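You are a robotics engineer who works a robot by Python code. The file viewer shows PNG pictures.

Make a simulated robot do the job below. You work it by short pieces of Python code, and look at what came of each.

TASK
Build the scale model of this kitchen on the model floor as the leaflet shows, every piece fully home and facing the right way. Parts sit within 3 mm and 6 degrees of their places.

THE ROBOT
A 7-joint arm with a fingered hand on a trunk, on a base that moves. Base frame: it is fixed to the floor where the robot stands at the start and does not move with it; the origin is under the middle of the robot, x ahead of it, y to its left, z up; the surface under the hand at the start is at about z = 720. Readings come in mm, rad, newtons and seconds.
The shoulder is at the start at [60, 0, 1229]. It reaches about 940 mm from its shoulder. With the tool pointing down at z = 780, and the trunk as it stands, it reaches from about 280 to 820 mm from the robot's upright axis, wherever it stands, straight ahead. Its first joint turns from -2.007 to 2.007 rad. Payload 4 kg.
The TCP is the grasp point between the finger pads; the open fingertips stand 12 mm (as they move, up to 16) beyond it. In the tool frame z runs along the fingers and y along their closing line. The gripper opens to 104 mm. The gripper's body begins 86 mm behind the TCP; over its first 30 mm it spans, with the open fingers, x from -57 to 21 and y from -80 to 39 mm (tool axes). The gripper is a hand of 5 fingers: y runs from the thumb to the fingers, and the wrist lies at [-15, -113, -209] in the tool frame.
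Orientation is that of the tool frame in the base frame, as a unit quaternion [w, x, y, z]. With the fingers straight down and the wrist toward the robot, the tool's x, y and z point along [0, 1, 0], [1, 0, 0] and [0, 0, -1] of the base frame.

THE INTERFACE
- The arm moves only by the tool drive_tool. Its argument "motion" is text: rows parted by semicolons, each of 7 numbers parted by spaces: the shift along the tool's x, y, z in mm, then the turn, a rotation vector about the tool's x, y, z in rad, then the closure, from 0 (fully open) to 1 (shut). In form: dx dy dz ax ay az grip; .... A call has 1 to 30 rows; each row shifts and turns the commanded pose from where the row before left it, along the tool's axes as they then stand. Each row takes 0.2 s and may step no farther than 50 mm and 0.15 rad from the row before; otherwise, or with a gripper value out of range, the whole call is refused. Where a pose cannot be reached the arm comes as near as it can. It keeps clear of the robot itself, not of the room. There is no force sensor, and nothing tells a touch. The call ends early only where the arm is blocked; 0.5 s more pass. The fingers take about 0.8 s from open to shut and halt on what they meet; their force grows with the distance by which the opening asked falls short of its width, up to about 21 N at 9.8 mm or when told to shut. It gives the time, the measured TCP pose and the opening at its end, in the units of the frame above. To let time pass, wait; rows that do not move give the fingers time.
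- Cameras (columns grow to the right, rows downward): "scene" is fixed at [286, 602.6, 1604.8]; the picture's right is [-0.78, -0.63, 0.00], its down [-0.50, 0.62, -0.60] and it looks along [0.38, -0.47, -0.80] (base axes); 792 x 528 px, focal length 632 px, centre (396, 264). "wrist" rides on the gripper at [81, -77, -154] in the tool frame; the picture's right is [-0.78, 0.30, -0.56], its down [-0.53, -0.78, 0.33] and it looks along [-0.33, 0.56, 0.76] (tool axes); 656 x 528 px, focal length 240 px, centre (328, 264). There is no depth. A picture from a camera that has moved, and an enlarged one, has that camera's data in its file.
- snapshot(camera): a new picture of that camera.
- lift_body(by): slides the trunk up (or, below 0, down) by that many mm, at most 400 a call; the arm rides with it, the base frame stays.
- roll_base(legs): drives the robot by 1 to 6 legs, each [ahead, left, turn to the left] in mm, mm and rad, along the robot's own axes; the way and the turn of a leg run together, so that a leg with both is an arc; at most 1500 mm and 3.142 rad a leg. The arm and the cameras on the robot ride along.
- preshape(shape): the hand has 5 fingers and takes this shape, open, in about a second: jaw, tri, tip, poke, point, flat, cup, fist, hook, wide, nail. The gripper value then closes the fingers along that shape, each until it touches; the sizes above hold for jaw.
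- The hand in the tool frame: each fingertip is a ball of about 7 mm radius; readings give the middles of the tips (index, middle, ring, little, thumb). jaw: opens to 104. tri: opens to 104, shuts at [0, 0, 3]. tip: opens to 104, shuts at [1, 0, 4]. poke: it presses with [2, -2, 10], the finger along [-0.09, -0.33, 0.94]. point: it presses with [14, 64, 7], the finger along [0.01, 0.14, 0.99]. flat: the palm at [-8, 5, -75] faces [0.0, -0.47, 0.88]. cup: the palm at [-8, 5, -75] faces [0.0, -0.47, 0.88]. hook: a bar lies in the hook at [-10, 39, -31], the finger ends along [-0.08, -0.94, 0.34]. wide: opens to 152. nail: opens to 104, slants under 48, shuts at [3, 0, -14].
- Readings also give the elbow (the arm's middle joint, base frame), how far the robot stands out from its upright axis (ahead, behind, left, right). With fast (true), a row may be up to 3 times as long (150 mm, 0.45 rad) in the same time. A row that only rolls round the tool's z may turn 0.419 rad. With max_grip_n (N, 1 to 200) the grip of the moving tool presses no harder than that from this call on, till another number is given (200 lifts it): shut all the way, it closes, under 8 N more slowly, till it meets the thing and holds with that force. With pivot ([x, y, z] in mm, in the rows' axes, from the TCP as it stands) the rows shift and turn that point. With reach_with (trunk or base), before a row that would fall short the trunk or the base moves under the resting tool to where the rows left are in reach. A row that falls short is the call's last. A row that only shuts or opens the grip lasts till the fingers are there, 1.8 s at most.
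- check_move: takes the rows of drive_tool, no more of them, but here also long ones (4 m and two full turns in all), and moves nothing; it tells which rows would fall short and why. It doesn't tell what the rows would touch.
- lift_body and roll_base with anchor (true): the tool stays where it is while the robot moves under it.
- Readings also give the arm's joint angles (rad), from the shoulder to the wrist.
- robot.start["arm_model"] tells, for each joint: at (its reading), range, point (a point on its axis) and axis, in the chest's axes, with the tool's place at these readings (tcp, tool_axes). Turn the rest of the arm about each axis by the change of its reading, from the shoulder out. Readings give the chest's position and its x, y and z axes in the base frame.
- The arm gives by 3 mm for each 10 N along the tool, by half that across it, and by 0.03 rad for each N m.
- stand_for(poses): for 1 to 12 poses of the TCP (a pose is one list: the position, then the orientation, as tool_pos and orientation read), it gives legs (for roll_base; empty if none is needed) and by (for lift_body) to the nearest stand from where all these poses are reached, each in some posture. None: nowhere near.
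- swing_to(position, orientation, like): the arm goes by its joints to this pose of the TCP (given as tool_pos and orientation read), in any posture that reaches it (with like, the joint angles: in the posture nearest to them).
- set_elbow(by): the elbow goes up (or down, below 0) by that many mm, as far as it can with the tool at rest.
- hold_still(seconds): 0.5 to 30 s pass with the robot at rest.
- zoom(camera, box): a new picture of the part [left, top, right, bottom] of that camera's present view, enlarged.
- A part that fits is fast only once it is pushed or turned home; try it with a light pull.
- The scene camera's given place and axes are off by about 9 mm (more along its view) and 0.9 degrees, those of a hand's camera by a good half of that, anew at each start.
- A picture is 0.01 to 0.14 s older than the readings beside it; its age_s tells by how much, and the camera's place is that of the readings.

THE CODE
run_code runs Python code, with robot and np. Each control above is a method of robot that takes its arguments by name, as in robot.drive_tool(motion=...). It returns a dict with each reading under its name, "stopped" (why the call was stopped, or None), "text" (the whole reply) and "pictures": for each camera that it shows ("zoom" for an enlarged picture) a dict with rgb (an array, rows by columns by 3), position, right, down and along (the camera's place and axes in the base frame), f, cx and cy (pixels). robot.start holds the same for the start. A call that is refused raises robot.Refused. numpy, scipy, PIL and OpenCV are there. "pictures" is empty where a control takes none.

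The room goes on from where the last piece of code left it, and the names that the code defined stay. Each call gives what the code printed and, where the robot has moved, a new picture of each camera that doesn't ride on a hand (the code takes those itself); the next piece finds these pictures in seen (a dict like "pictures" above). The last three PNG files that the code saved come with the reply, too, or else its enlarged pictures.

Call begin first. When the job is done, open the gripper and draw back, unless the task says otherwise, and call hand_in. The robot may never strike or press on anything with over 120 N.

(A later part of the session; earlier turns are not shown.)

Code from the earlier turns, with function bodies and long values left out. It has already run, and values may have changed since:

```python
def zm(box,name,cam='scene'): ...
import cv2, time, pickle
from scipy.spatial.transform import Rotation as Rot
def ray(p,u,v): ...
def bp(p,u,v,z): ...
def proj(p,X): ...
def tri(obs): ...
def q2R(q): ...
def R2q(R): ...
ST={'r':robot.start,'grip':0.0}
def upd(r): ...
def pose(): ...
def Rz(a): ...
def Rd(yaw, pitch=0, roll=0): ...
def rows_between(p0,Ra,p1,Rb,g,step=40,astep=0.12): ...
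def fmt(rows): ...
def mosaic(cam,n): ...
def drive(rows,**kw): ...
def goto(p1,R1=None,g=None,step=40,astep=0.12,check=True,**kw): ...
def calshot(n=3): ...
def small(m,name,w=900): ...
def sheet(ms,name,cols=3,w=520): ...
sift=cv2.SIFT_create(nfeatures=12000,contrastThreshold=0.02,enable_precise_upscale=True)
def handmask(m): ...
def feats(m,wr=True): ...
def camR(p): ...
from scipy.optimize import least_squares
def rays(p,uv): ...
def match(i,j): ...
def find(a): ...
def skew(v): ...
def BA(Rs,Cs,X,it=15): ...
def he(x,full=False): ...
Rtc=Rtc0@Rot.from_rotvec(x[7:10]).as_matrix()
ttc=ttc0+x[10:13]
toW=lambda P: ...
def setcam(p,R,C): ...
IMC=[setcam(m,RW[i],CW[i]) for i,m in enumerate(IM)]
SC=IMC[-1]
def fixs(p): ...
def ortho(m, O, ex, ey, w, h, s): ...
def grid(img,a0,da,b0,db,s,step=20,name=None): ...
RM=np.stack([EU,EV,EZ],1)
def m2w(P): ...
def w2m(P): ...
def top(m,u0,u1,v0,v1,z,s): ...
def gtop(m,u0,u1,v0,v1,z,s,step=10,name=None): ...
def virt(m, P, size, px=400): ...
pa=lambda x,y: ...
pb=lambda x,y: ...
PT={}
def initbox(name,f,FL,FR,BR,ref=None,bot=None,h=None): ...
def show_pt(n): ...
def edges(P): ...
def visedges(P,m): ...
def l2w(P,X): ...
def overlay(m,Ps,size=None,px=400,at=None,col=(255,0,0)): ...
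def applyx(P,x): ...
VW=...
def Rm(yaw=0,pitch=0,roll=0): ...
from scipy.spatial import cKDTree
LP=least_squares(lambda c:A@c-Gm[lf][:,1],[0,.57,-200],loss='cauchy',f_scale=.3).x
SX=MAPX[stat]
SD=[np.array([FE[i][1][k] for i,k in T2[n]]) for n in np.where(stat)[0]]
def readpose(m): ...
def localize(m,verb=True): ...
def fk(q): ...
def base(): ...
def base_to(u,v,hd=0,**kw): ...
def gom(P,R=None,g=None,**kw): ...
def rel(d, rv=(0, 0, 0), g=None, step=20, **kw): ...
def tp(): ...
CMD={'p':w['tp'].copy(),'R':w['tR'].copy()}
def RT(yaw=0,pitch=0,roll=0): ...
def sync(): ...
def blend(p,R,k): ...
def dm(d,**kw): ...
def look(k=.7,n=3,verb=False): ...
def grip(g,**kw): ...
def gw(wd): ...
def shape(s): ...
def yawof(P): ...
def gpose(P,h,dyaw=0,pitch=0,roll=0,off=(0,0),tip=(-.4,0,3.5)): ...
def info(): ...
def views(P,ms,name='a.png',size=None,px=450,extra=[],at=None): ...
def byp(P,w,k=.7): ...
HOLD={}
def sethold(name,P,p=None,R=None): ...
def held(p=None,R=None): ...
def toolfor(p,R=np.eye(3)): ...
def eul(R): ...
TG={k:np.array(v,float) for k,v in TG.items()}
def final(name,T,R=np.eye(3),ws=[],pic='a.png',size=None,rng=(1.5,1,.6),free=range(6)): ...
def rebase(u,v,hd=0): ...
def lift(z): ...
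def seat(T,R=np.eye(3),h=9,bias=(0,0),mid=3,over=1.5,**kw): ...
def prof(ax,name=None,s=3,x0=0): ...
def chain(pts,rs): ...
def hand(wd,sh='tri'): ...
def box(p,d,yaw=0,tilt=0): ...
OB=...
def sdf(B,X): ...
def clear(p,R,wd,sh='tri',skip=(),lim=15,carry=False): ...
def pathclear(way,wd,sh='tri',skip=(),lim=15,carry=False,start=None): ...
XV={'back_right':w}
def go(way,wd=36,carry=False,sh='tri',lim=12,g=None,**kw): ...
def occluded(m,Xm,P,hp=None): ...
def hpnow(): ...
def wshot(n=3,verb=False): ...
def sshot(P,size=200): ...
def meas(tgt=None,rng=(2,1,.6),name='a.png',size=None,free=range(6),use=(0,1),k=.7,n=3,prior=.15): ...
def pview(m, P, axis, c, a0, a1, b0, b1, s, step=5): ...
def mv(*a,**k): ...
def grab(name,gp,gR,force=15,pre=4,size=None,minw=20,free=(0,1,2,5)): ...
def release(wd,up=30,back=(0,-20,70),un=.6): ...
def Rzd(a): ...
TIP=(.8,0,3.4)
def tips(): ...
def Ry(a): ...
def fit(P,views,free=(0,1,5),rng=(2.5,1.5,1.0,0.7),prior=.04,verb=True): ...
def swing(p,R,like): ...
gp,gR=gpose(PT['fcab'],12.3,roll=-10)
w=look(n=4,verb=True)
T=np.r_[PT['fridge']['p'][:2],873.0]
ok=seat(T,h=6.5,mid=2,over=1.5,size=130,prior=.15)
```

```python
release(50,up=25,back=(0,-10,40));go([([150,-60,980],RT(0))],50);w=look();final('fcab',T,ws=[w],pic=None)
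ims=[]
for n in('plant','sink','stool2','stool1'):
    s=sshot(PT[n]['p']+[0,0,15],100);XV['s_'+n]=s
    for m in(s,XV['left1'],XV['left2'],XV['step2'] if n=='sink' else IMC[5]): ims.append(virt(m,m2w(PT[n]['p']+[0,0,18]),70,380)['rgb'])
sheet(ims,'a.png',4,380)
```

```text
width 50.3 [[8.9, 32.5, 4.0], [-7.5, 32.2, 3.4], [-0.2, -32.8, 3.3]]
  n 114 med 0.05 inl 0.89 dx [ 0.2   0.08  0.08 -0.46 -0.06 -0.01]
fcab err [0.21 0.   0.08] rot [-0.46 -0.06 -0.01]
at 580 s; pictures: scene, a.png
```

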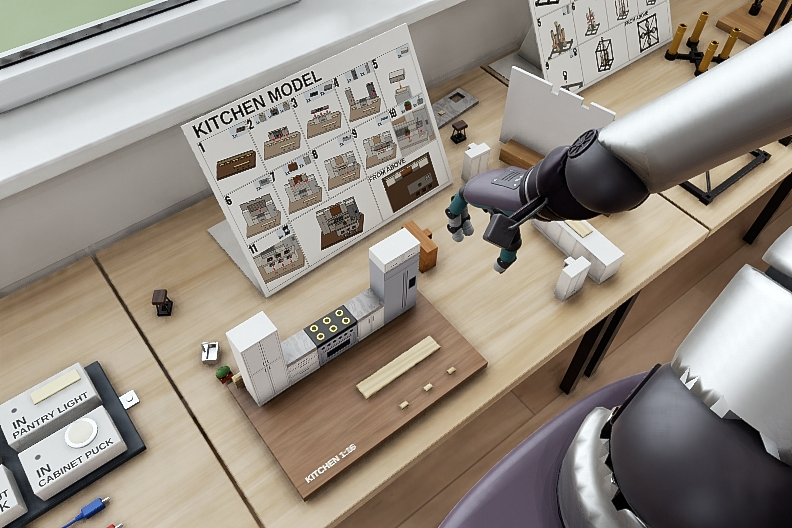

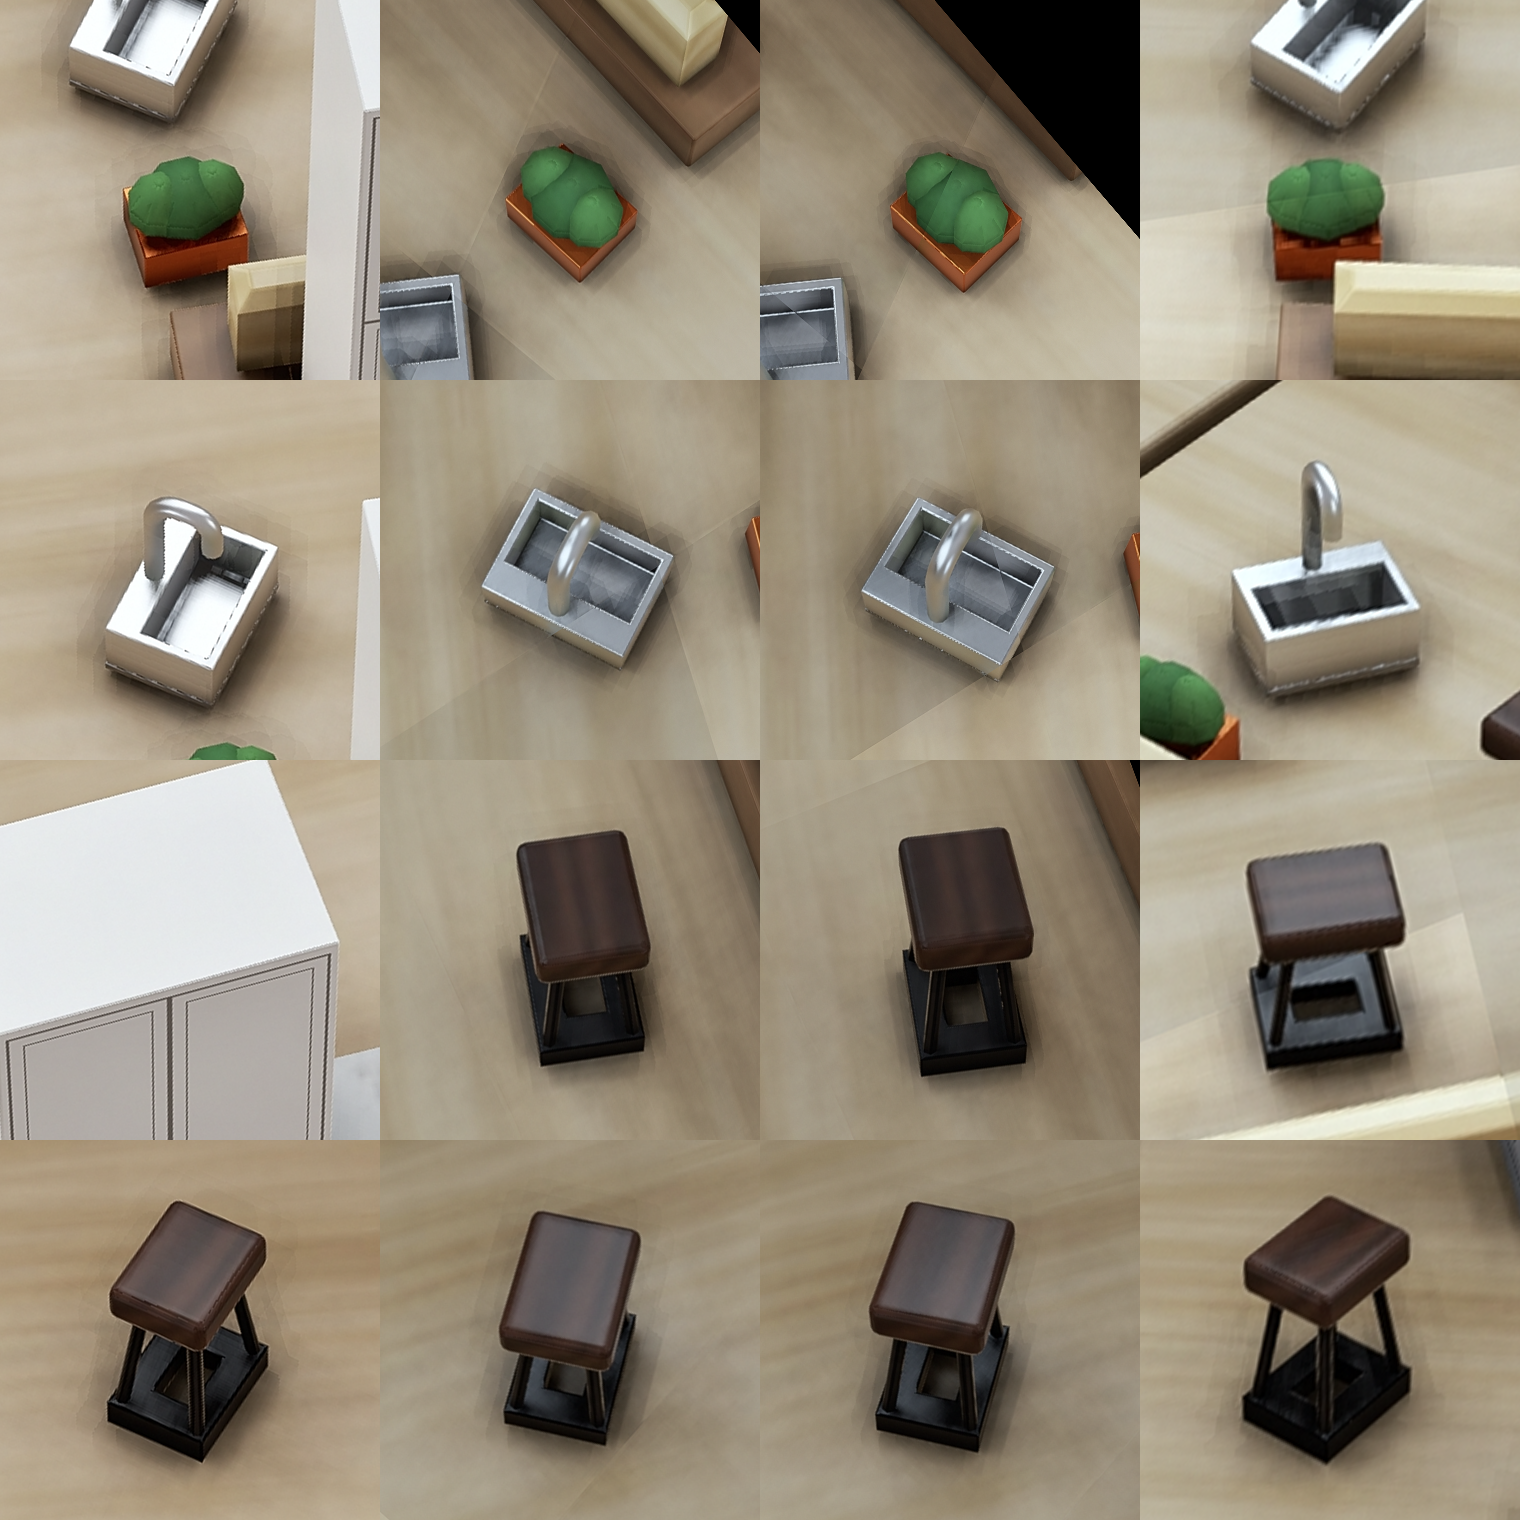

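```python
def VV(n): return [virt(m,m2w(PT[n]['p']+[0,0,18]),70,380) for m in(XV['s_'+n],XV['left1'],XV['left2'],XV['step2'] if n=='sink' else IMC[5])]
def T3(V,obs): X_,e_=tri([(V[i],x%380,y%380) for i,x,y in obs]);print(w2m(X_),e_.round(1));return w2m(X_)
V=VV('plant');a=T3(V,[(0,140,259),(1,636,203),(2,1021,219)]);b=T3(V,[(0,123,188),(1,579,261),(2,963,272)])
V=VV('sink');a2=T3(V,[(0,105,627),(1,621,651),(2,1002,656),(3,1232,571)]);b2=T3(V,[(0,210,668),(1,673,556),(2,1054,567),(3,1268,630)]);c2=T3(V,[(0,278,545),(1,535,489),(2,919,498),(3,1420,608)]);T3(V,[(0,168,498),(1,578,530),(3,1320,462)])
V=VV('stool1');a3=T3(V,[(0,201,1461),(1,606,1444),(2,977,1451),(3,1329,1464)]);b3=T3(V,[(0,108,1427),(1,505,1424),(2,877,1432),(3,1244,1419)]);T3(V,[(0,188,1265),(1,570,1280),(2,942,1265),(3,1326,1243)])
V=VV('stool2');a4=T3(V,[(1,541,1065),(2,921,1076)]);b4=T3(V,[(1,643,1050),(2,1026,1062),(3,1267,1069)]);T3(V,[(1,583,893),(2,965,884),(3,1325,886)])
best=None
for i,m in enumerate(IMC[:13]):
    pass
def leafview(m,u0,u1,z0,z1,s):
    P0=np.array([u0,LP@[u0,z1,1],z1]);eu=np.array([1,LP[0],0]);eu/=np.linalg.norm(eu);ez=np.array([0,LP[1],1]);ez-=eu*(eu@ez);ez/=np.linalg.norm(ez)
    return ortho(m,m2w(P0),RM@eu,-RM@ez,u1-u0,(z1-z0)/ez[2],s)
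s1=fixs(robot.zoom(camera='scene',box=[340,95,472,183])['pictures']['zoom']);s2=fixs(robot.zoom(camera='scene',box=[340,140,472,228])['pictures']['zoom'])
sheet([leafview(s1,285,385,800,886,7),leafview(s2,255,355,725,811,7)],'a.png',2,700)
```

```text
[-166.97  118.06  731.13] [0.9 1.7 0.9]
[-168.17  133.51  731.2 ] [0.4 1.2 0.8]
[-173.34  163.87  735.1 ] [0.7 0.9 0.2 0.4]
[-156.38  152.52  735.75] [0.6 0.6 0.7 0.7]
[-139.95  176.91  734.44] [0.4 0.3 0.7 0.1]
[-158.75  170.96  763.21] [2.4 2.  0.9]
[-174.4   277.11  718.96] [0.1 0.7 0.8 0.3]
[-191.02  287.3   719.4 ] [0.8 0.5 0.9 0.6]
[-175.77  292.29  758.54] [0.5 0.5 0.9 0.4]
[-92.15 153.98 711.68] [0.1 0.1]
[-98.01 135.04 719.97] [0.5 0.6 0.2]
[-84.61 144.08 758.74] [0.4 0.8 0.5]
at 580 s; pictures: a.png
```

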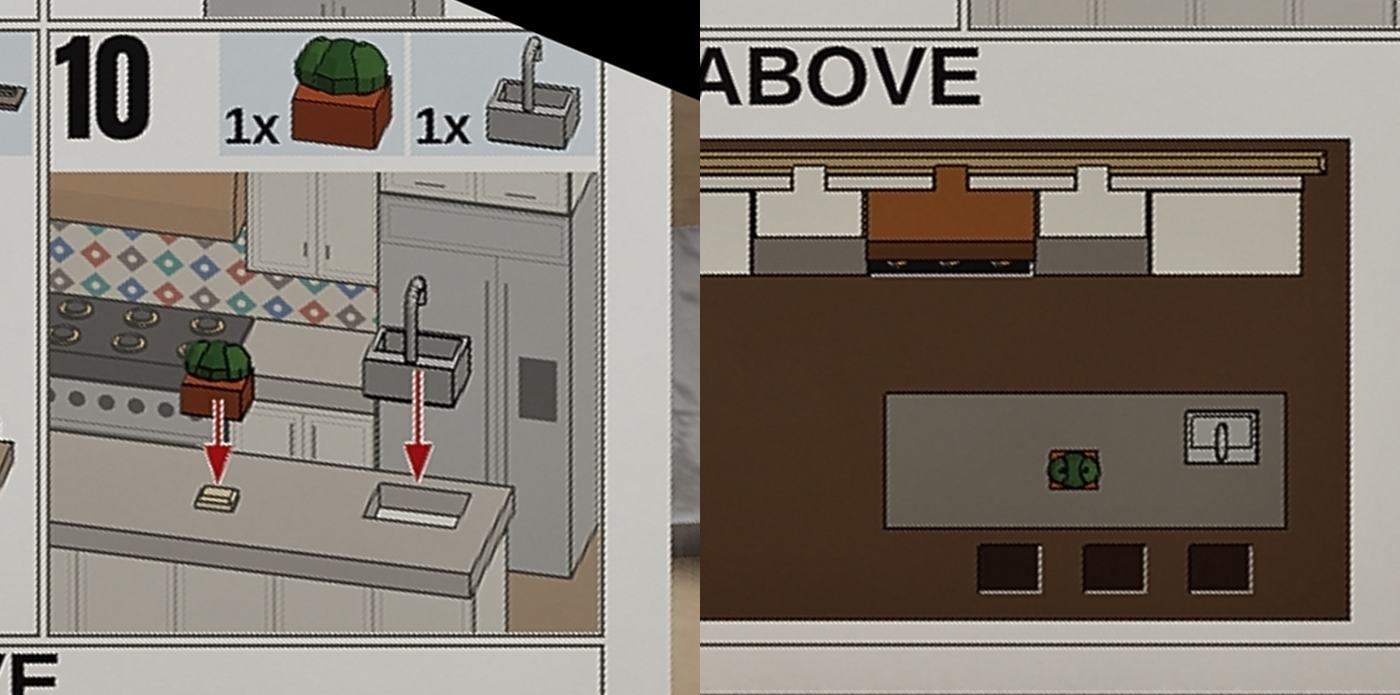

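```python
SK=set(range(12,24))
PT['sink']=dict(box([-156.6,170.4,720],[29.4,20.5,15],-124),name='sink',x=[((0,-1,15),(3.5,15,30))],skip=SK)
PT['plant']=dict(box([-157.6,126.3,720],[20,15.5,11.2],3),name='plant',x=[((0,0,12),(19,13,13))],skip=SK)
SEAT=[((0,0,32.3),(25.5,19.5,6.5))]
PT['stool1']=dict(box([-175.8,293,720],[26,20,6],58.5),name='stool1',x=SEAT,skip=SK)
PT['stool2']=dict(box([-84.6,144.3,720],[26,20,6],-2),name='stool2',x=SEAT,skip=SK)
ims=[]
for n in('sink','plant','stool1','stool2'):
    vs=[XV['s_'+n] if n!='stool2' else SC,XV['left1'],IMC[4],IMC[5],IMC[12]]
    pan=PT.pop('pantry');PT[n]=fit(PT[n],vs,free=(0,1,5,6,7,8),rng=(1.5,1,.6));PT['pantry']=pan;show_pt(n)
    ims+=[overlay(m,PT[n],64,320,at=PT[n]['p']+[0,0,17]) for m in vs[:3]]
sheet(ims,'a.png',6,260)
```

```text
n 121 med 0.14 inl 0.66 dx [-0.22  0.27  0.67  0.2   1.23 -0.75]
sink p [-156.82  170.67  720.  ] yaw,about v,about u [-123.33    0.      0.  ] d [29.6  21.73 14.25]
  n 46 med 0.12 inl 0.80 dx [-0.24  0.6   2.4  -0.17  0.5  -0.22]
plant p [-157.84  126.9   720.  ] yaw,about v,about u [5.4 0.  0. ] d [19.83 16.   10.98]
  n 112 med 0.12 inl 0.80 dx [ 0.45 -0.82 -2.43 -0.49 -0.36  0.  ]
stool1 p [-175.35  292.18  720.  ] yaw,about v,about u [56.07  0.    0.  ] d [25.51 19.64  6.  ]
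  n 105 med 0.11 inl 0.83 dx [ 0.26 -0.36 -2.16 -0.15 -0.11 -0.06]
stool2 p [-84.34 143.94 720.  ] yaw,about v,about u [-4.16  0.    0.  ] d [25.85 19.89  5.94]
at 580 s; pictures: a.png
```

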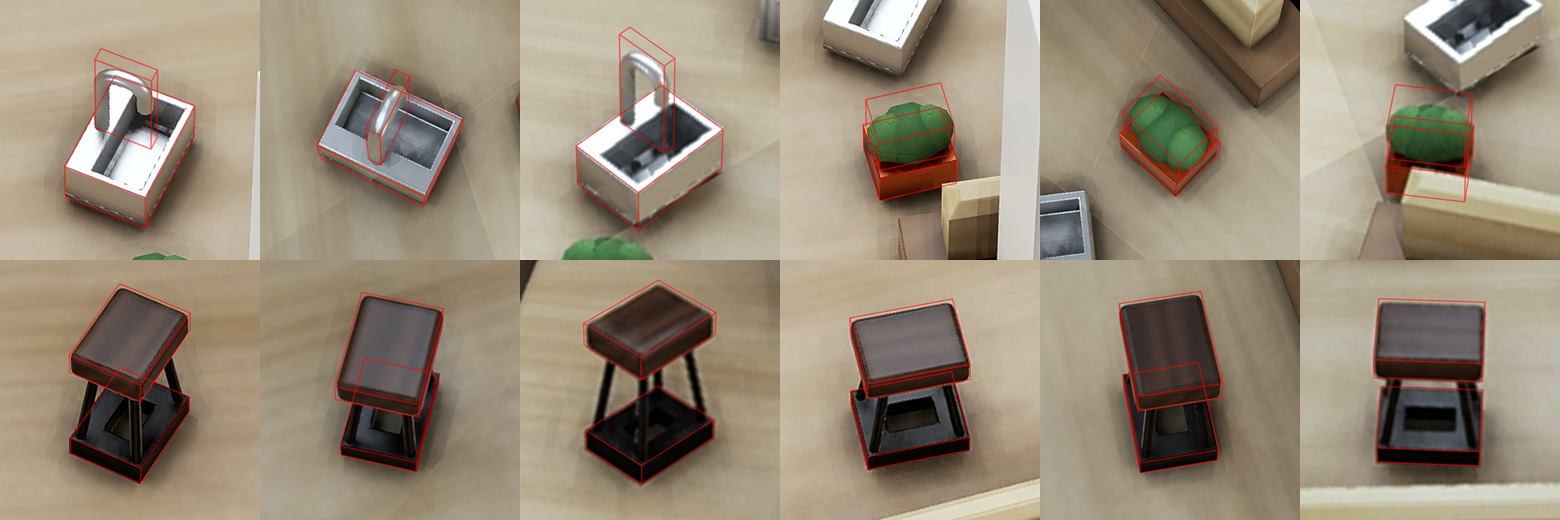

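```python
PT['plant']['d']=np.array([20,16,11.]);PT['sink']['d']=np.array([29.6,21.5,14.4])
SEAT=[((0,0,32),(26,20,7))]
for n in('stool1','stool2','stool3'): PT[n]['d']=np.array([26,20,6.]);PT[n]['x']=SEAT;PT[n]['skip']=SK
for rol in(0,-10,10): gp,gR=gpose(PT['sink'],10.5,roll=rol);print('sink',rol,clear(gp,gR,36,lim=25),gp+gR@[-15,-113,-209])
for dy,rol in((-90,-20),(-90,-30),(-90,-38)): gp,gR=gpose(PT['plant'],10,dyaw=dy,roll=rol,tip=TIP);print('plant',dy,rol,clear(gp,gR,32,'tip',lim=25,skip=('sink',)),gp+gR@[-15,-113,-209])
for dy,rol in((-90,0),(-90,-10),(-90,-20)): gp,gR=gpose(PT['stool2'],35.5,dyaw=dy,roll=rol,tip=TIP);print('stool2',dy,rol,clear(gp,gR,38,'tip',lim=25,skip=('sink',)),gp+gR@[-15,-113,-209])
def ps(p,R): return [float(x) for x in m2w(p)]+R2q(RM@R)
print(robot.stand_for(poses=[ps(*gpose(PT['sink'],10.5)),ps(*gpose(PT['plant'],10,dyaw=-90,roll=-30)),ps(*gpose(PT['stool2'],35,dyaw=-90,roll=-10))])['text'])
```

```text
sink 0 [(2.8, 'table', 'middle'), (6.7, 'sink', 'index'), (8.2, 'plant', 'middle'), (16.3, 'stool2', 'middle')] [-259.25  220.56  943.  ]
sink -10 [(1.6, 'table', 'index'), (6.8, 'sink', 'index'), (8.4, 'plant', 'middle'), (13.7, 'stool2', 'middle')] [-238.85  251.58  942.31]
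sink 10 [(1.3, 'table', 'middle'), (6.8, 'sink', 'index'), (7.9, 'plant', 'middle'), (19.1, 'stool2', 'middle'), (19.5, 'rail', 'little')] [-279.41  189.92  937.24]
plant -90 -20 [(2.7, 'table', 'index'), (5.5, 'plant', 'index'), (11.0, 'rail', 'ring'), (16.3, 'pantry', 'little'), (18.1, 'stool2', 'index'), (18.8, 'floor', 'index')] [-275.77  173.82  934.99]
plant -90 -30 [(2.8, 'table', 'index'), (5.5, 'plant', 'index'), (18.4, 'stool2', 'index'), (18.6, 'rail', 'ring'), (18.8, 'floor', 'index')] [-279.04  208.38  921.84]
plant -90 -38 [(2.9, 'table', 'index'), (5.5, 'plant', 'index'), (18.8, 'stool2', 'index'), (18.9, 'floor', 'index'), (21.6, 'rail', 'index')] [-281.47  234.07  907.1 ]
stool2 -90 0 [(5.5, 'stool2', 'index'), (5.6, 'pantry', 'palm'), (12.1, 'top1', 'little'), (16.3, 'drawers', 'little'), (24.2, 'rail', 'ring')] [-198.19  136.37  967.9 ]
stool2 -90 -10 [(5.5, 'stool2', 'index'), (22.9, 'top1', 'little'), (23.1, 'pantry', 'palm')] [-195.5   173.4   967.42]
stool2 -90 -20 [(5.5, 'stool2', 'index')] [-192.86  209.78  960.49]
legs: [[75.0, 75.0, 0.0]]
by: -200.0
at 580 s; pictures: scene
```

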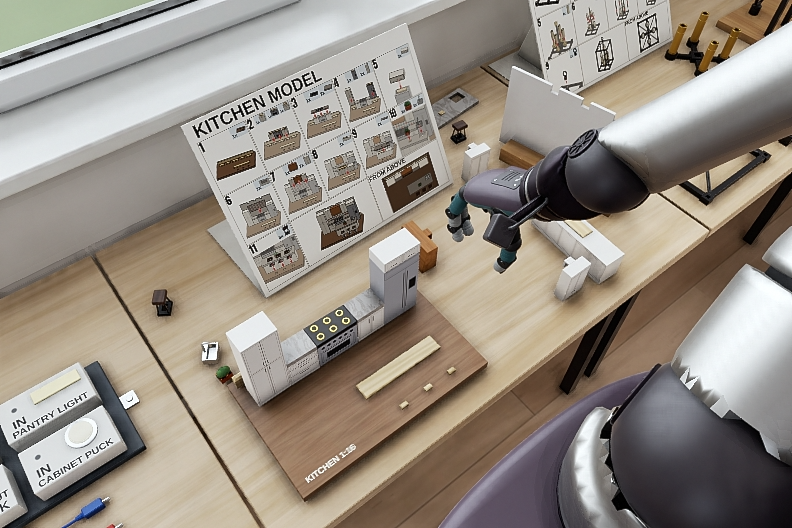

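```python
def armclear(lim=40):
    e=w2m(ST['r']['elbow']);wv=CMD['p']+CMD['R']@[-15,-113,-209];S=np.array(chain([wv,e],[48,60]))
    print('  forearm',[(round(float((sdf(B,S[:,:3])-S[:,3]).min())),n) for n,B in {**OB,**PT}.items() if (sdf(B,S[:,:3])-S[:,3]).min()<lim])
mv([60,-40,1000],RT(0));rebase(-160,-425);lift(1140)
gp,gR=gpose(PT['sink'],10.3,roll=5)
go([([-200,60,990],RT(-60)),(gp+[0,0,200],gR),(gp+[0,0,70],gR)],36,g=gw(36),lim=20);info();armclear()
w=look(n=4,verb=True);XV['left3']=w;views(PT['sink'],[sshot(gp,120),w],size=100)
```

```text
base [-162.6 -422.2    0.1]
tp [-154.52  173.54  805.3 ] q [-0.113, 1.223, 0.14, 1.14, 2.48, -1.304, -0.421] elbow [-198.89  -37.39 1258.8 ] chest z 1139.7 w 33.8
  forearm []
  loc n 27 inl 0 corr [-0.54  0.33 -0.41  0.04 -0.01 -0.01]
at 593 s; pictures: scene, a.png
```

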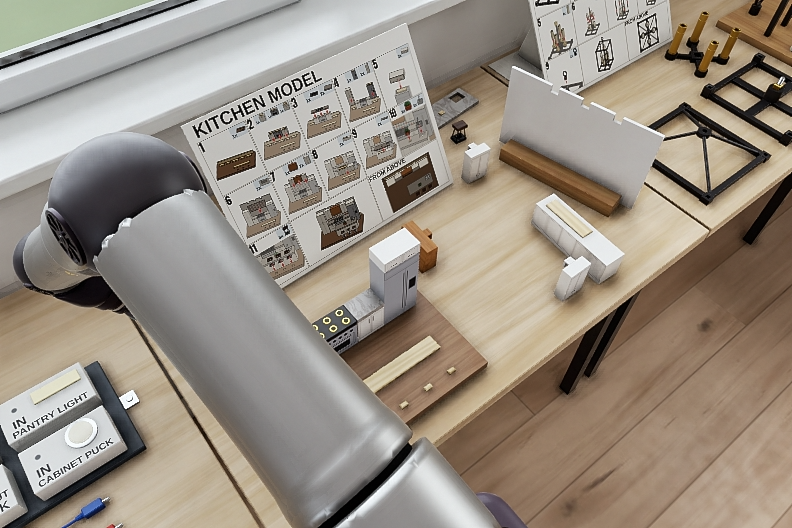

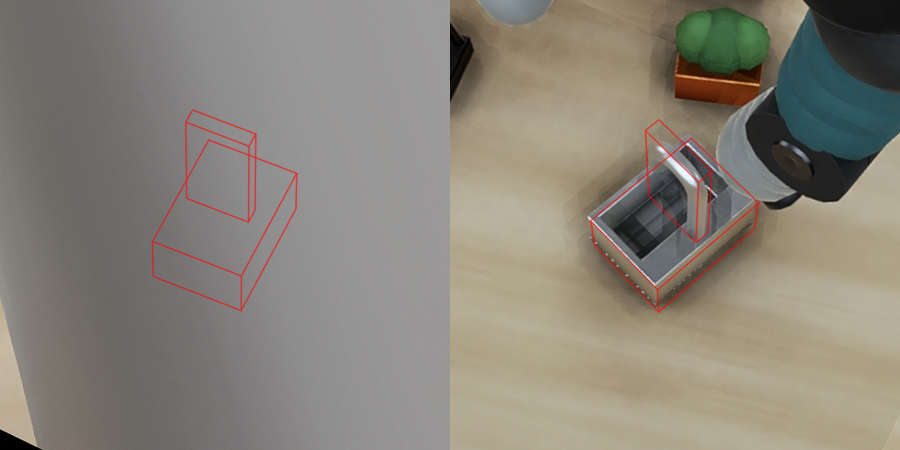

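```python
def localize(m,verb=True):
    pt,Rt=readpose(m);n=m['f']/240
    g=cv2.cvtColor(m['rgb'],cv2.COLOR_RGB2GRAY);k,d=sift.detectAndCompute(g,None);d=np.sqrt(d/(d.sum(1,keepdims=True)+1e-9));k=np.array([x.pt for x in k])+.5
    def cam(x): R=Rot.from_rotvec(np.radians(x[3:])).as_matrix()@Rt;return setcam(m,R@Rtc,pt+x[:3]+R@ttc),pt+x[:3],R
    q=proj(cam(np.zeros(6))[0],SX);T=cKDTree(k);I=[];J=[]
    for i,l in enumerate(T.query_ball_point(q,5*n)):
        if l:
            s=(SD[i]@d[l].T).max(0);j=s.argmax()
            if s[j]>.88: I.append(i);J.append(l[j])
    x=np.zeros(6);e=np.zeros(0)
    if len(I)>=10:
        for s in(4,1.5,.6,.4):
            for it in range(3):
                e=np.linalg.norm(proj(cam(x)[0],SX[I])-k[J],axis=1);w=1/np.sqrt(1+(e/s)**2)/s
                o=least_squares(lambda x:np.r_[((proj(cam(x)[0],SX[I])-k[J])*w[:,None]).ravel(),x/[.7,.7,.7,.08,.08,.08]],x,max_nfev=3);x=o.x
    ni=int((e<.8).sum())
    if ni<10: x=np.zeros(6)
    if verb: print('  loc n',len(I),'inl',ni,'corr',x)
    c,p,R=cam(x);c['tp']=w2m(p);c['tR']=RM.T@R;c['inl']=ni;return c
mv(gp+[0,0,40]);grab('sink',gp,gR,force=8,size=90,minw=10)
dm([0,0,10],step=4);dm([0,0,30],step=10);Q=meas(name='b.png',size=90,prior=.08,use=(1,));tips()
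```

```text
n 25 med 0.07 inl 0.92 dx [ 0.75 -0.18  0.28]
  off [-0.64  0.63  3.39]
  width 19.0 [[9.6, 15.0, 3.7], [-9.0, 15.6, 2.5], [-0.2, -17.2, 3.0]]
  n 18 med 0.12 inl 0.56 dx [ 2.61 -5.42 -7.02  1.06]
  tips in part [[-11.6   11.52  17.46]
 [  7.04  11.64  17.05]
 [ -2.61 -20.92  17.34]]
  n 18 med 0.04 inl 0.94 dx [ 0.08 -0.38 -0.72  0.03  0.23 -0.28]
  part [-153.71  164.39  753.08] rot [  -0.21    0.2  -122.52] 
  tips in part [[-11.9, 11.2, 18.2], [6.7, 11.4, 17.8], [-2.8, -21.2, 18.0]]
at 600 s; pictures: scene, a.png, b.png
```

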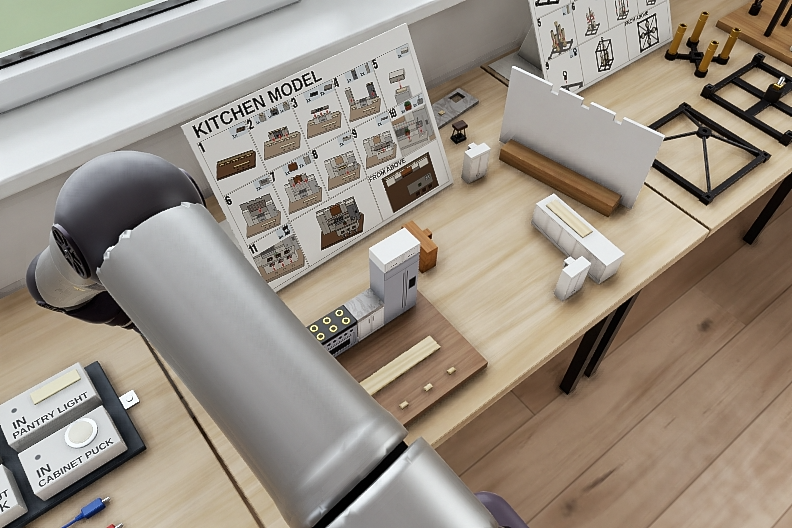

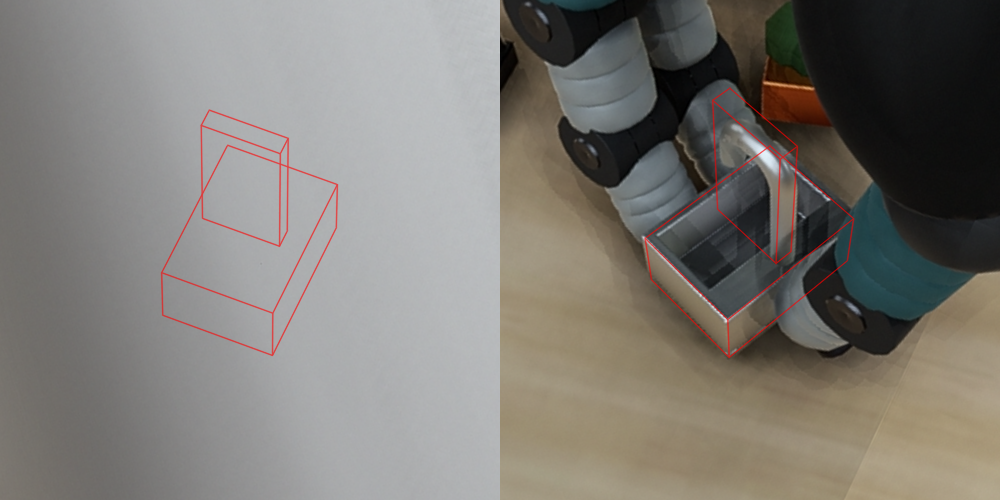

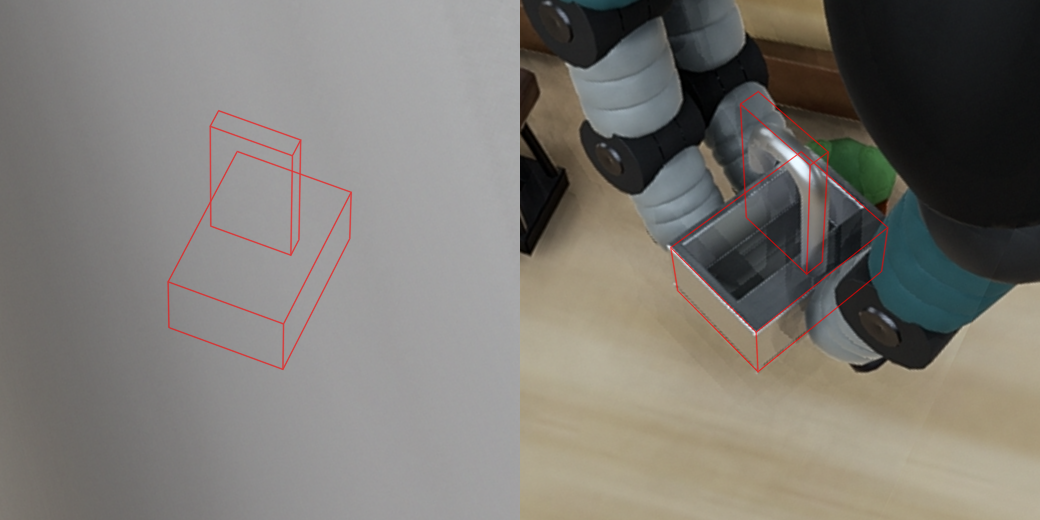

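```python
sethold('sink',PT['sink'],gp,gR);HOLD['minw']=10
def putdown(Tp,R=np.eye(3),wd=40,size=90,prior=.15,up=45,**kw):
    mv(*toolfor(Tp+[0,0,5],R),step=10);Q=meas(Tp,name=None,prior=prior,**kw)
    mv(*toolfor(np.r_[Q['p'][:2],Tp[2]-.8],R),step=2);Q=meas(Tp,k=0,size=size,prior=prior,**kw);n=HOLD['name']
    drive([[0,0,0,0,0,0,gw(x)] for x in np.linspace(ST['r']['gripper_width']-2,wd,5)]);P=dict(Q);P['p']=np.r_[Q['p'][:2],Tp[2]];P['R']=Rzd(yawof(Q));PT[n]=P;HOLD.clear();dm([0,0,up],step=10)
way=[toolfor([-230,150,815],Rzd(-110)),toolfor([-240,-10,815],Rzd(-70)),toolfor([-150,-80,800],Rzd(-20)),toolfor([60,-80,790])]
go(way,20,carry=True,step=25,lim=20);info()
Tp=np.array([215,-70,720.]);go([toolfor(Tp+[0,0,60]),toolfor(Tp+[0,0,20])],20,carry=True,step=20,lim=15);info()
Q=meas(Tp,prior=.05,size=90);tips()
```

```text
tp [ 58.67 -79.71 804.  ] q [0.494, 0.995, -0.513, 2.168, -1.138, -0.993, 0.496] elbow [ -19.91 -100.64 1334.3 ] chest z 1139.6 w 16.7
tp [213.3  -70.66 754.6 ] q [0.735, 1.244, -0.548, 1.639, -1.391, -1.042, 0.759] elbow [  62.56 -114.37 1248.9 ] chest z 1139.7 w 16.7
  n 17 med 0.07 inl 0.94 dx [-0.12  1.16 -1.42 -1.22  5.49 -0.75]
  part [212.77 -69.01 738.88] rot [-1.32  5.62 -0.47] err [-2.23  0.99 18.88]
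  tips in part [[-9.4, 13.4, 11.8], [8.1, 14.8, 11.7], [-2.0, -16.6, 11.5]]
at 612 s; pictures: scene, a.png
```

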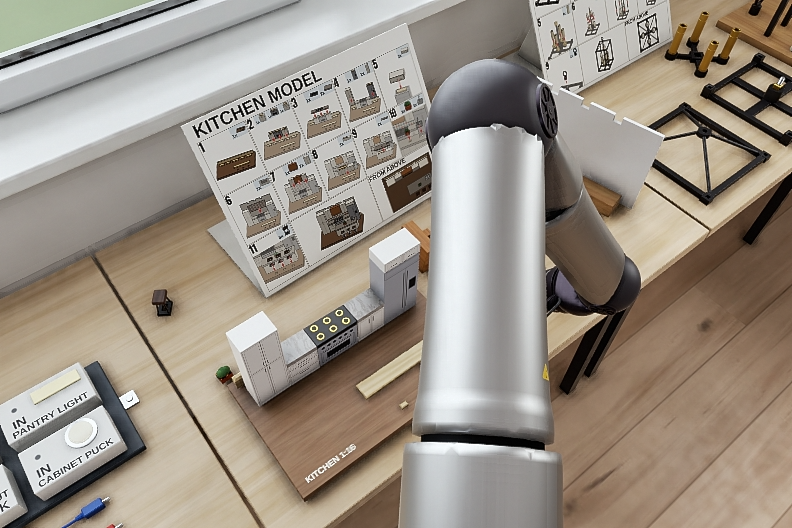

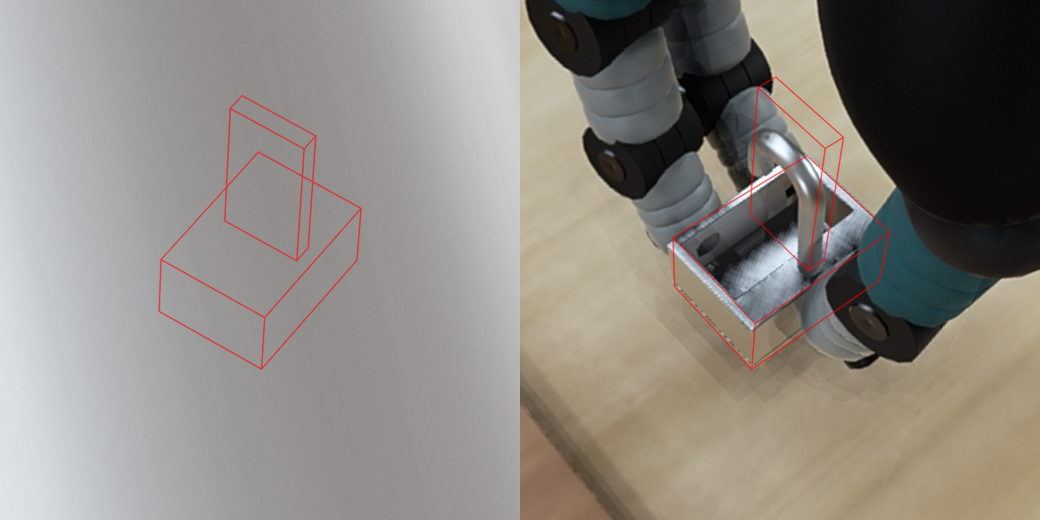

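```python
HOLD.update(ST['hold_prev']);putdown(Tp,wd=34,prior=1.0,use=(1,))
def grab(name,gp,gR,force=15,pre=4,size=None,minw=20,free=(0,1,5),prior=.1):
    HOLD.clear();P=PT[name];mv(gp+[0,0,25],gR);mv(gp+[0,0,pre],gR,step=12)
    w=wshot();Q=fit(P,[w],free=(0,1),rng=(2.5,1.5,.8));blend(w['tp']+(P['p']-Q['p'])*.7,w['tR'],.7);print('  off',CMD['p']-gp)
    mv(gp,gR);grip(1,max_grip_n=force)
    w=wshot();Q=fit(P,[w],free=free,prior=prior);sethold(name,Q,w['tp'],w['tR']);HOLD['minw']=minw;tips()
    s=sshot(gp,max(150,np.linalg.norm(P['d'])*1.3));views(Q,[s,w],'a.png',size or np.linalg.norm(P['d'])*1.6,400)
go([([150,-80,900],RT(0))],34);shape('tip')
gp,gR=gpose(PT['plant'],9.8,dyaw=-90,roll=-28,tip=TIP)
go([([-150,-60,980],RT(-30)),([-190,100,980],RT(-85,0,-15)),(gp+[-5,15,120],gR),(gp+[0,3,45],gR)],32,sh='tip',g=gw(32),lim=20);info();armclear()
w=look(verb=True);views(PT['plant'],[sshot(gp,120),w],'b.png',size=100)
```

```text
n 19 med 0.23 inl 0.53 dx [-0.21  0.22  0.02 -0.04  0.    0.02]
  part [214.35 -70.11 723.91] rot [ 0.1  -0.06 -0.19] err [-0.65 -0.11  3.91]
  n 20 med 0.29 inl 0.45 dx [-0.01  0.1   0.01 -0.03 -0.01  0.04]
  part [214.63 -70.42 719.26] rot [ 0.01 -0.06  0.39] err [-0.37 -0.42 -0.74]
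  leg 0 [(11.3, 'sink', 'thumb')]
tp [-157.39  129.    778.4 ] q [-0.693, 1.588, -1.045, 1.091, 0.517, 1.321, 1.267] elbow [-383.07  -89.63 1129.  ] chest z 1137.5 w 34.7
  forearm []
  loc n 2 inl 0 corr [0. 0. 0. 0. 0. 0.]
at 630 s; pictures: scene, a.png, b.png
```

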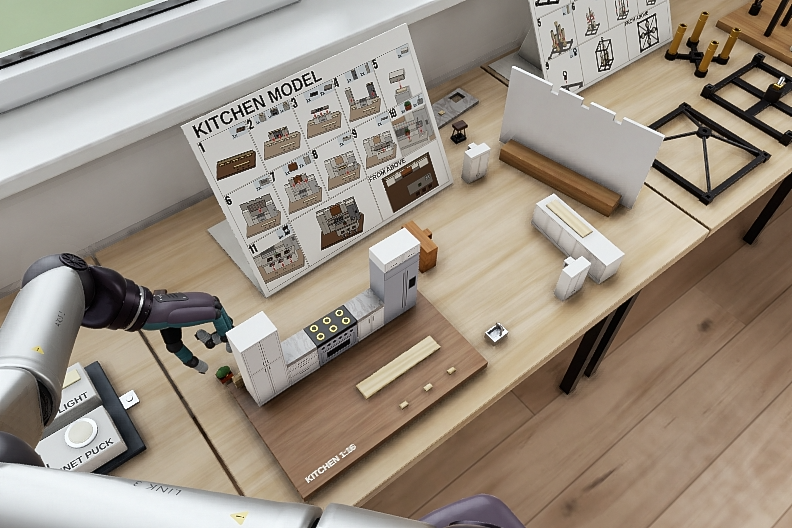

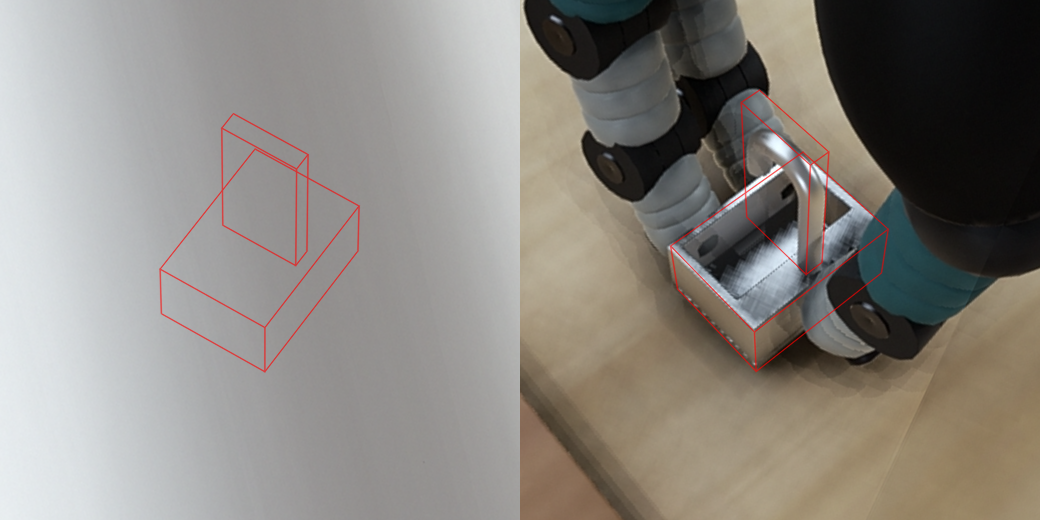

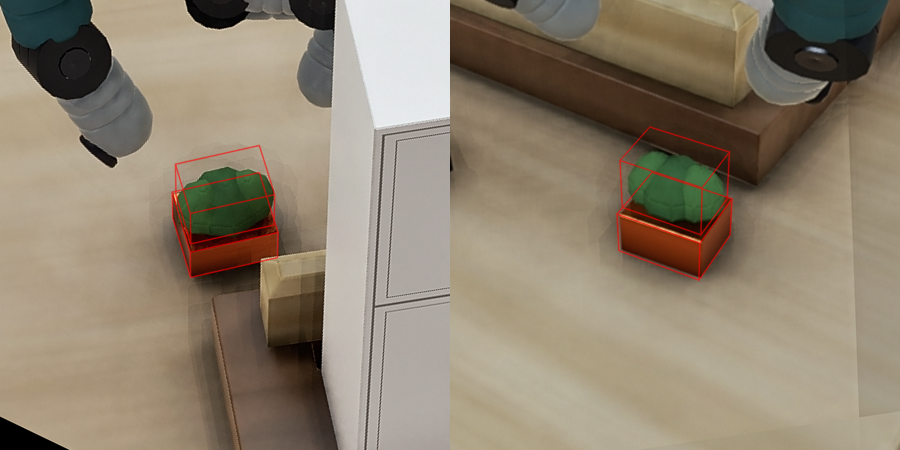

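```python
gp,gR=gpose(PT['plant'],9.3,dyaw=-90,roll=-28,tip=TIP)
grab('plant',gp,gR,force=6,size=80,minw=10)
dm([0,0,8],step=3);dm([0,5,12],step=6);Q=meas(name='b.png',size=80,prior=.15);tips()
```

```text
n 13 med 0.07 inl 1.00 dx [-0.2  -0.61]
  off [0.22 0.55 4.02]
  width 18.6 [[0.4, 15.2, 3.9], [-9.0, -3.1, -53.1], [0.1, -15.3, 2.0]]
  n 10 med 0.07 inl 0.90 dx [0.55 0.87 0.72]
  tips in part [[15.2, -1.0, 8.5], [-15.3, 0.1, 10.2]]
  n 20 med 0.04 inl 0.90 dx [ 0.29 -0.58 -0.6   0.31  0.74  0.07]
  part [-155.61  131.47  740.76] rot [0.32 0.76 6.2 ] 
  tips in part [[14.9, -0.3, 9.3], [-15.6, 0.8, 10.7]]
at 636 s; pictures: scene, a.png, b.png
```

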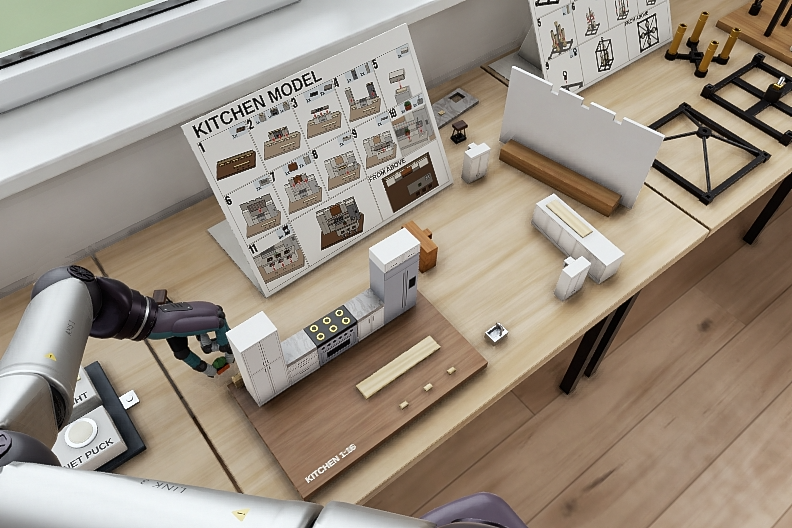

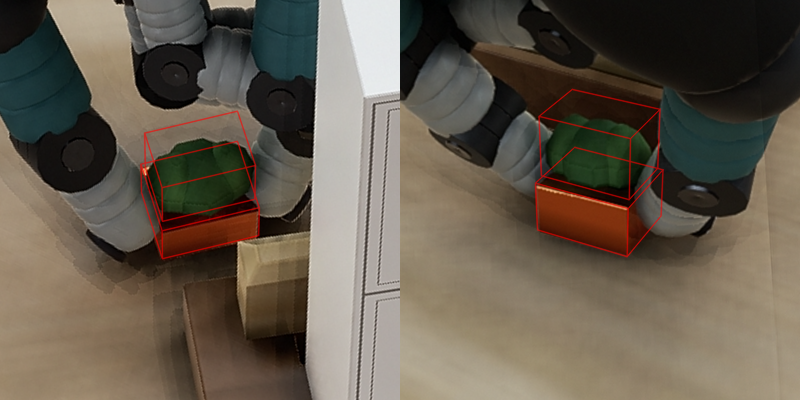

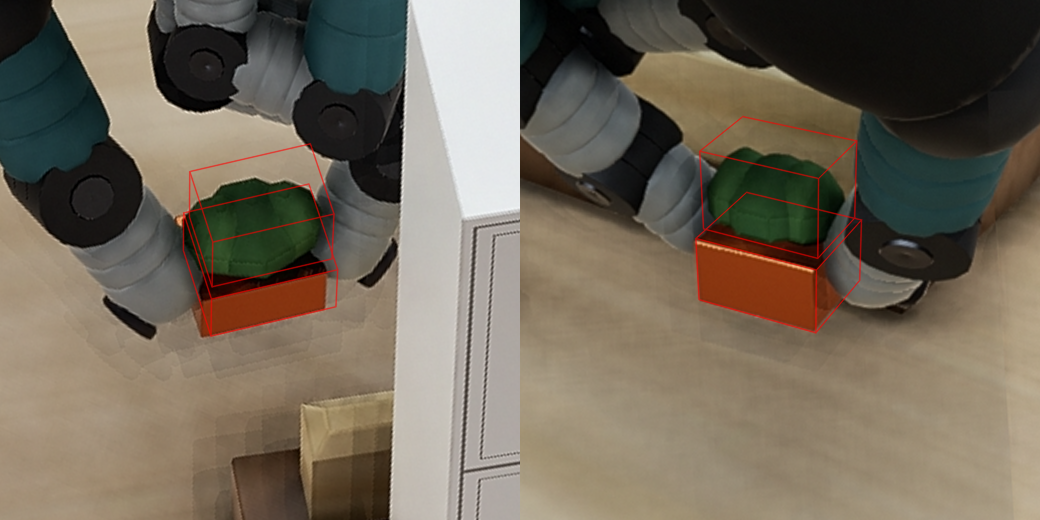

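```python
Tp=np.array([280,-25,720.]);Rp=Rzd(70)
way=[toolfor([-215,150,800],Rzd(6)),toolfor([-235,-10,815],Rzd(30)),toolfor([-150,-80,800],Rzd(70)),toolfor([60,-70,790],Rp),toolfor(Tp+[0,0,65],Rp),toolfor(Tp+[0,0,20],Rp)]
go(way,20,carry=True,sh='tip',step=25,lim=20);info();armclear()
Q=meas(Tp,prior=.2,size=80,name='b.png');tips()
```

```text
tp [278.03 -24.89 751.6 ] q [0.155, 1.525, -0.902, 1.733, -0.382, -0.73, 0.632] elbow [-102.34  -12.5  1157.6 ] chest z 1143.1 w 16.7
  forearm []
  n 10 med 0.05 inl 0.90 dx [-0.19  0.32 -0.44  0.13 -0.47 -0.04]
  part [279.74 -25.33 738.42] rot [-0.28 -0.55 69.93] err [-0.26 -0.33 18.42]
  tips in part [[14.7, -0.6, 9.7], [-15.5, -0.7, 10.2]]
at 649 s; pictures: scene, b.png
```

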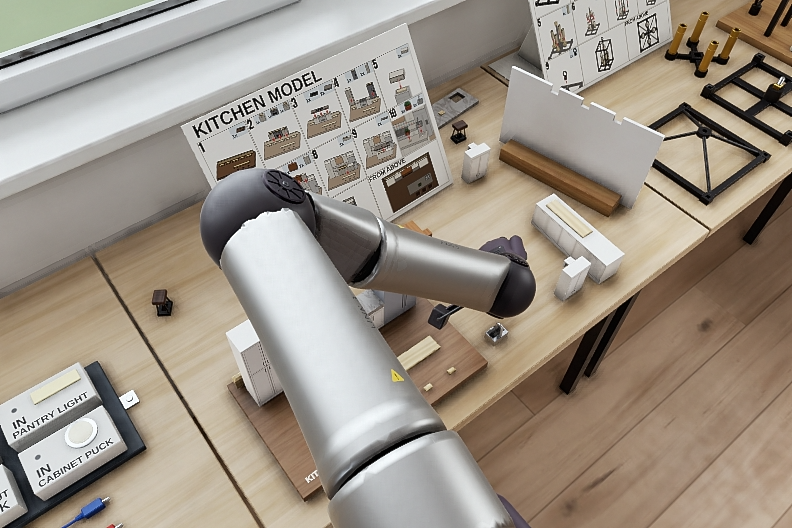

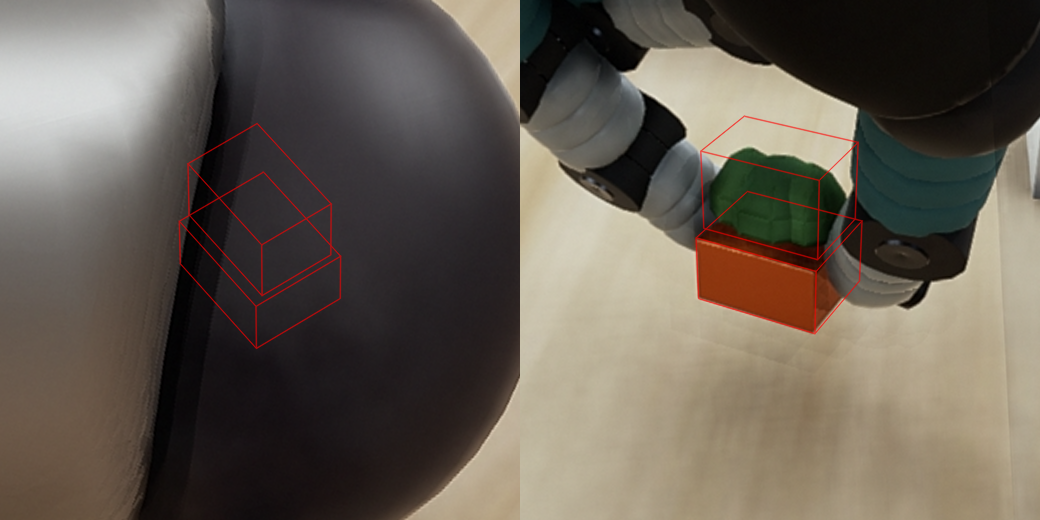

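```python
putdown(Tp,Rp,wd=34,prior=.6,use=(1,),size=80)
gp,gR=gpose(PT['stool2'],35.3,dyaw=-90,roll=-12,tip=TIP)
go([([200,-70,900],RT(0)),([-130,-60,980],RT(-30)),([-110,110,990],RT(-90,0,-10)),(gp+[0,15,130],gR),(gp+[0,3,40],gR)],40,sh='tip',g=gw(40),lim=20);info();armclear()
w=look(verb=True);views(PT['stool2'],[sshot(gp,120),w],'b.png',size=100,at=PT['stool2']['p']+[0,0,20])
```

```text
n 10 med 0.09 inl 1.00 dx [-0.02  0.04 -0.04  0.05 -0.01 -0.04]
  part [278.75 -24.62 726.03] rot [ 0.01  0.12 70.32] err [-1.25  0.38  6.03]
  n 10 med 0.09 inl 1.00 dx [ 0.33  0.08  0.5   0.02  0.07 -0.01]
  part [278.81 -24.2  719.61] rot [ 0.15  0.21 69.83] err [-1.19  0.8  -0.39]
tp [-84.1  146.29 799.6 ] q [-0.44, 1.283, -0.639, 1.29, 0.026, 0.979, 1.682] elbow [-304.05  -57.79 1237.8 ] chest z 1141.3 w 36.8
  forearm []
  loc n 11 inl 3 corr [0. 0. 0. 0. 0. 0.]
at 666 s; pictures: scene, a.png, b.png
```

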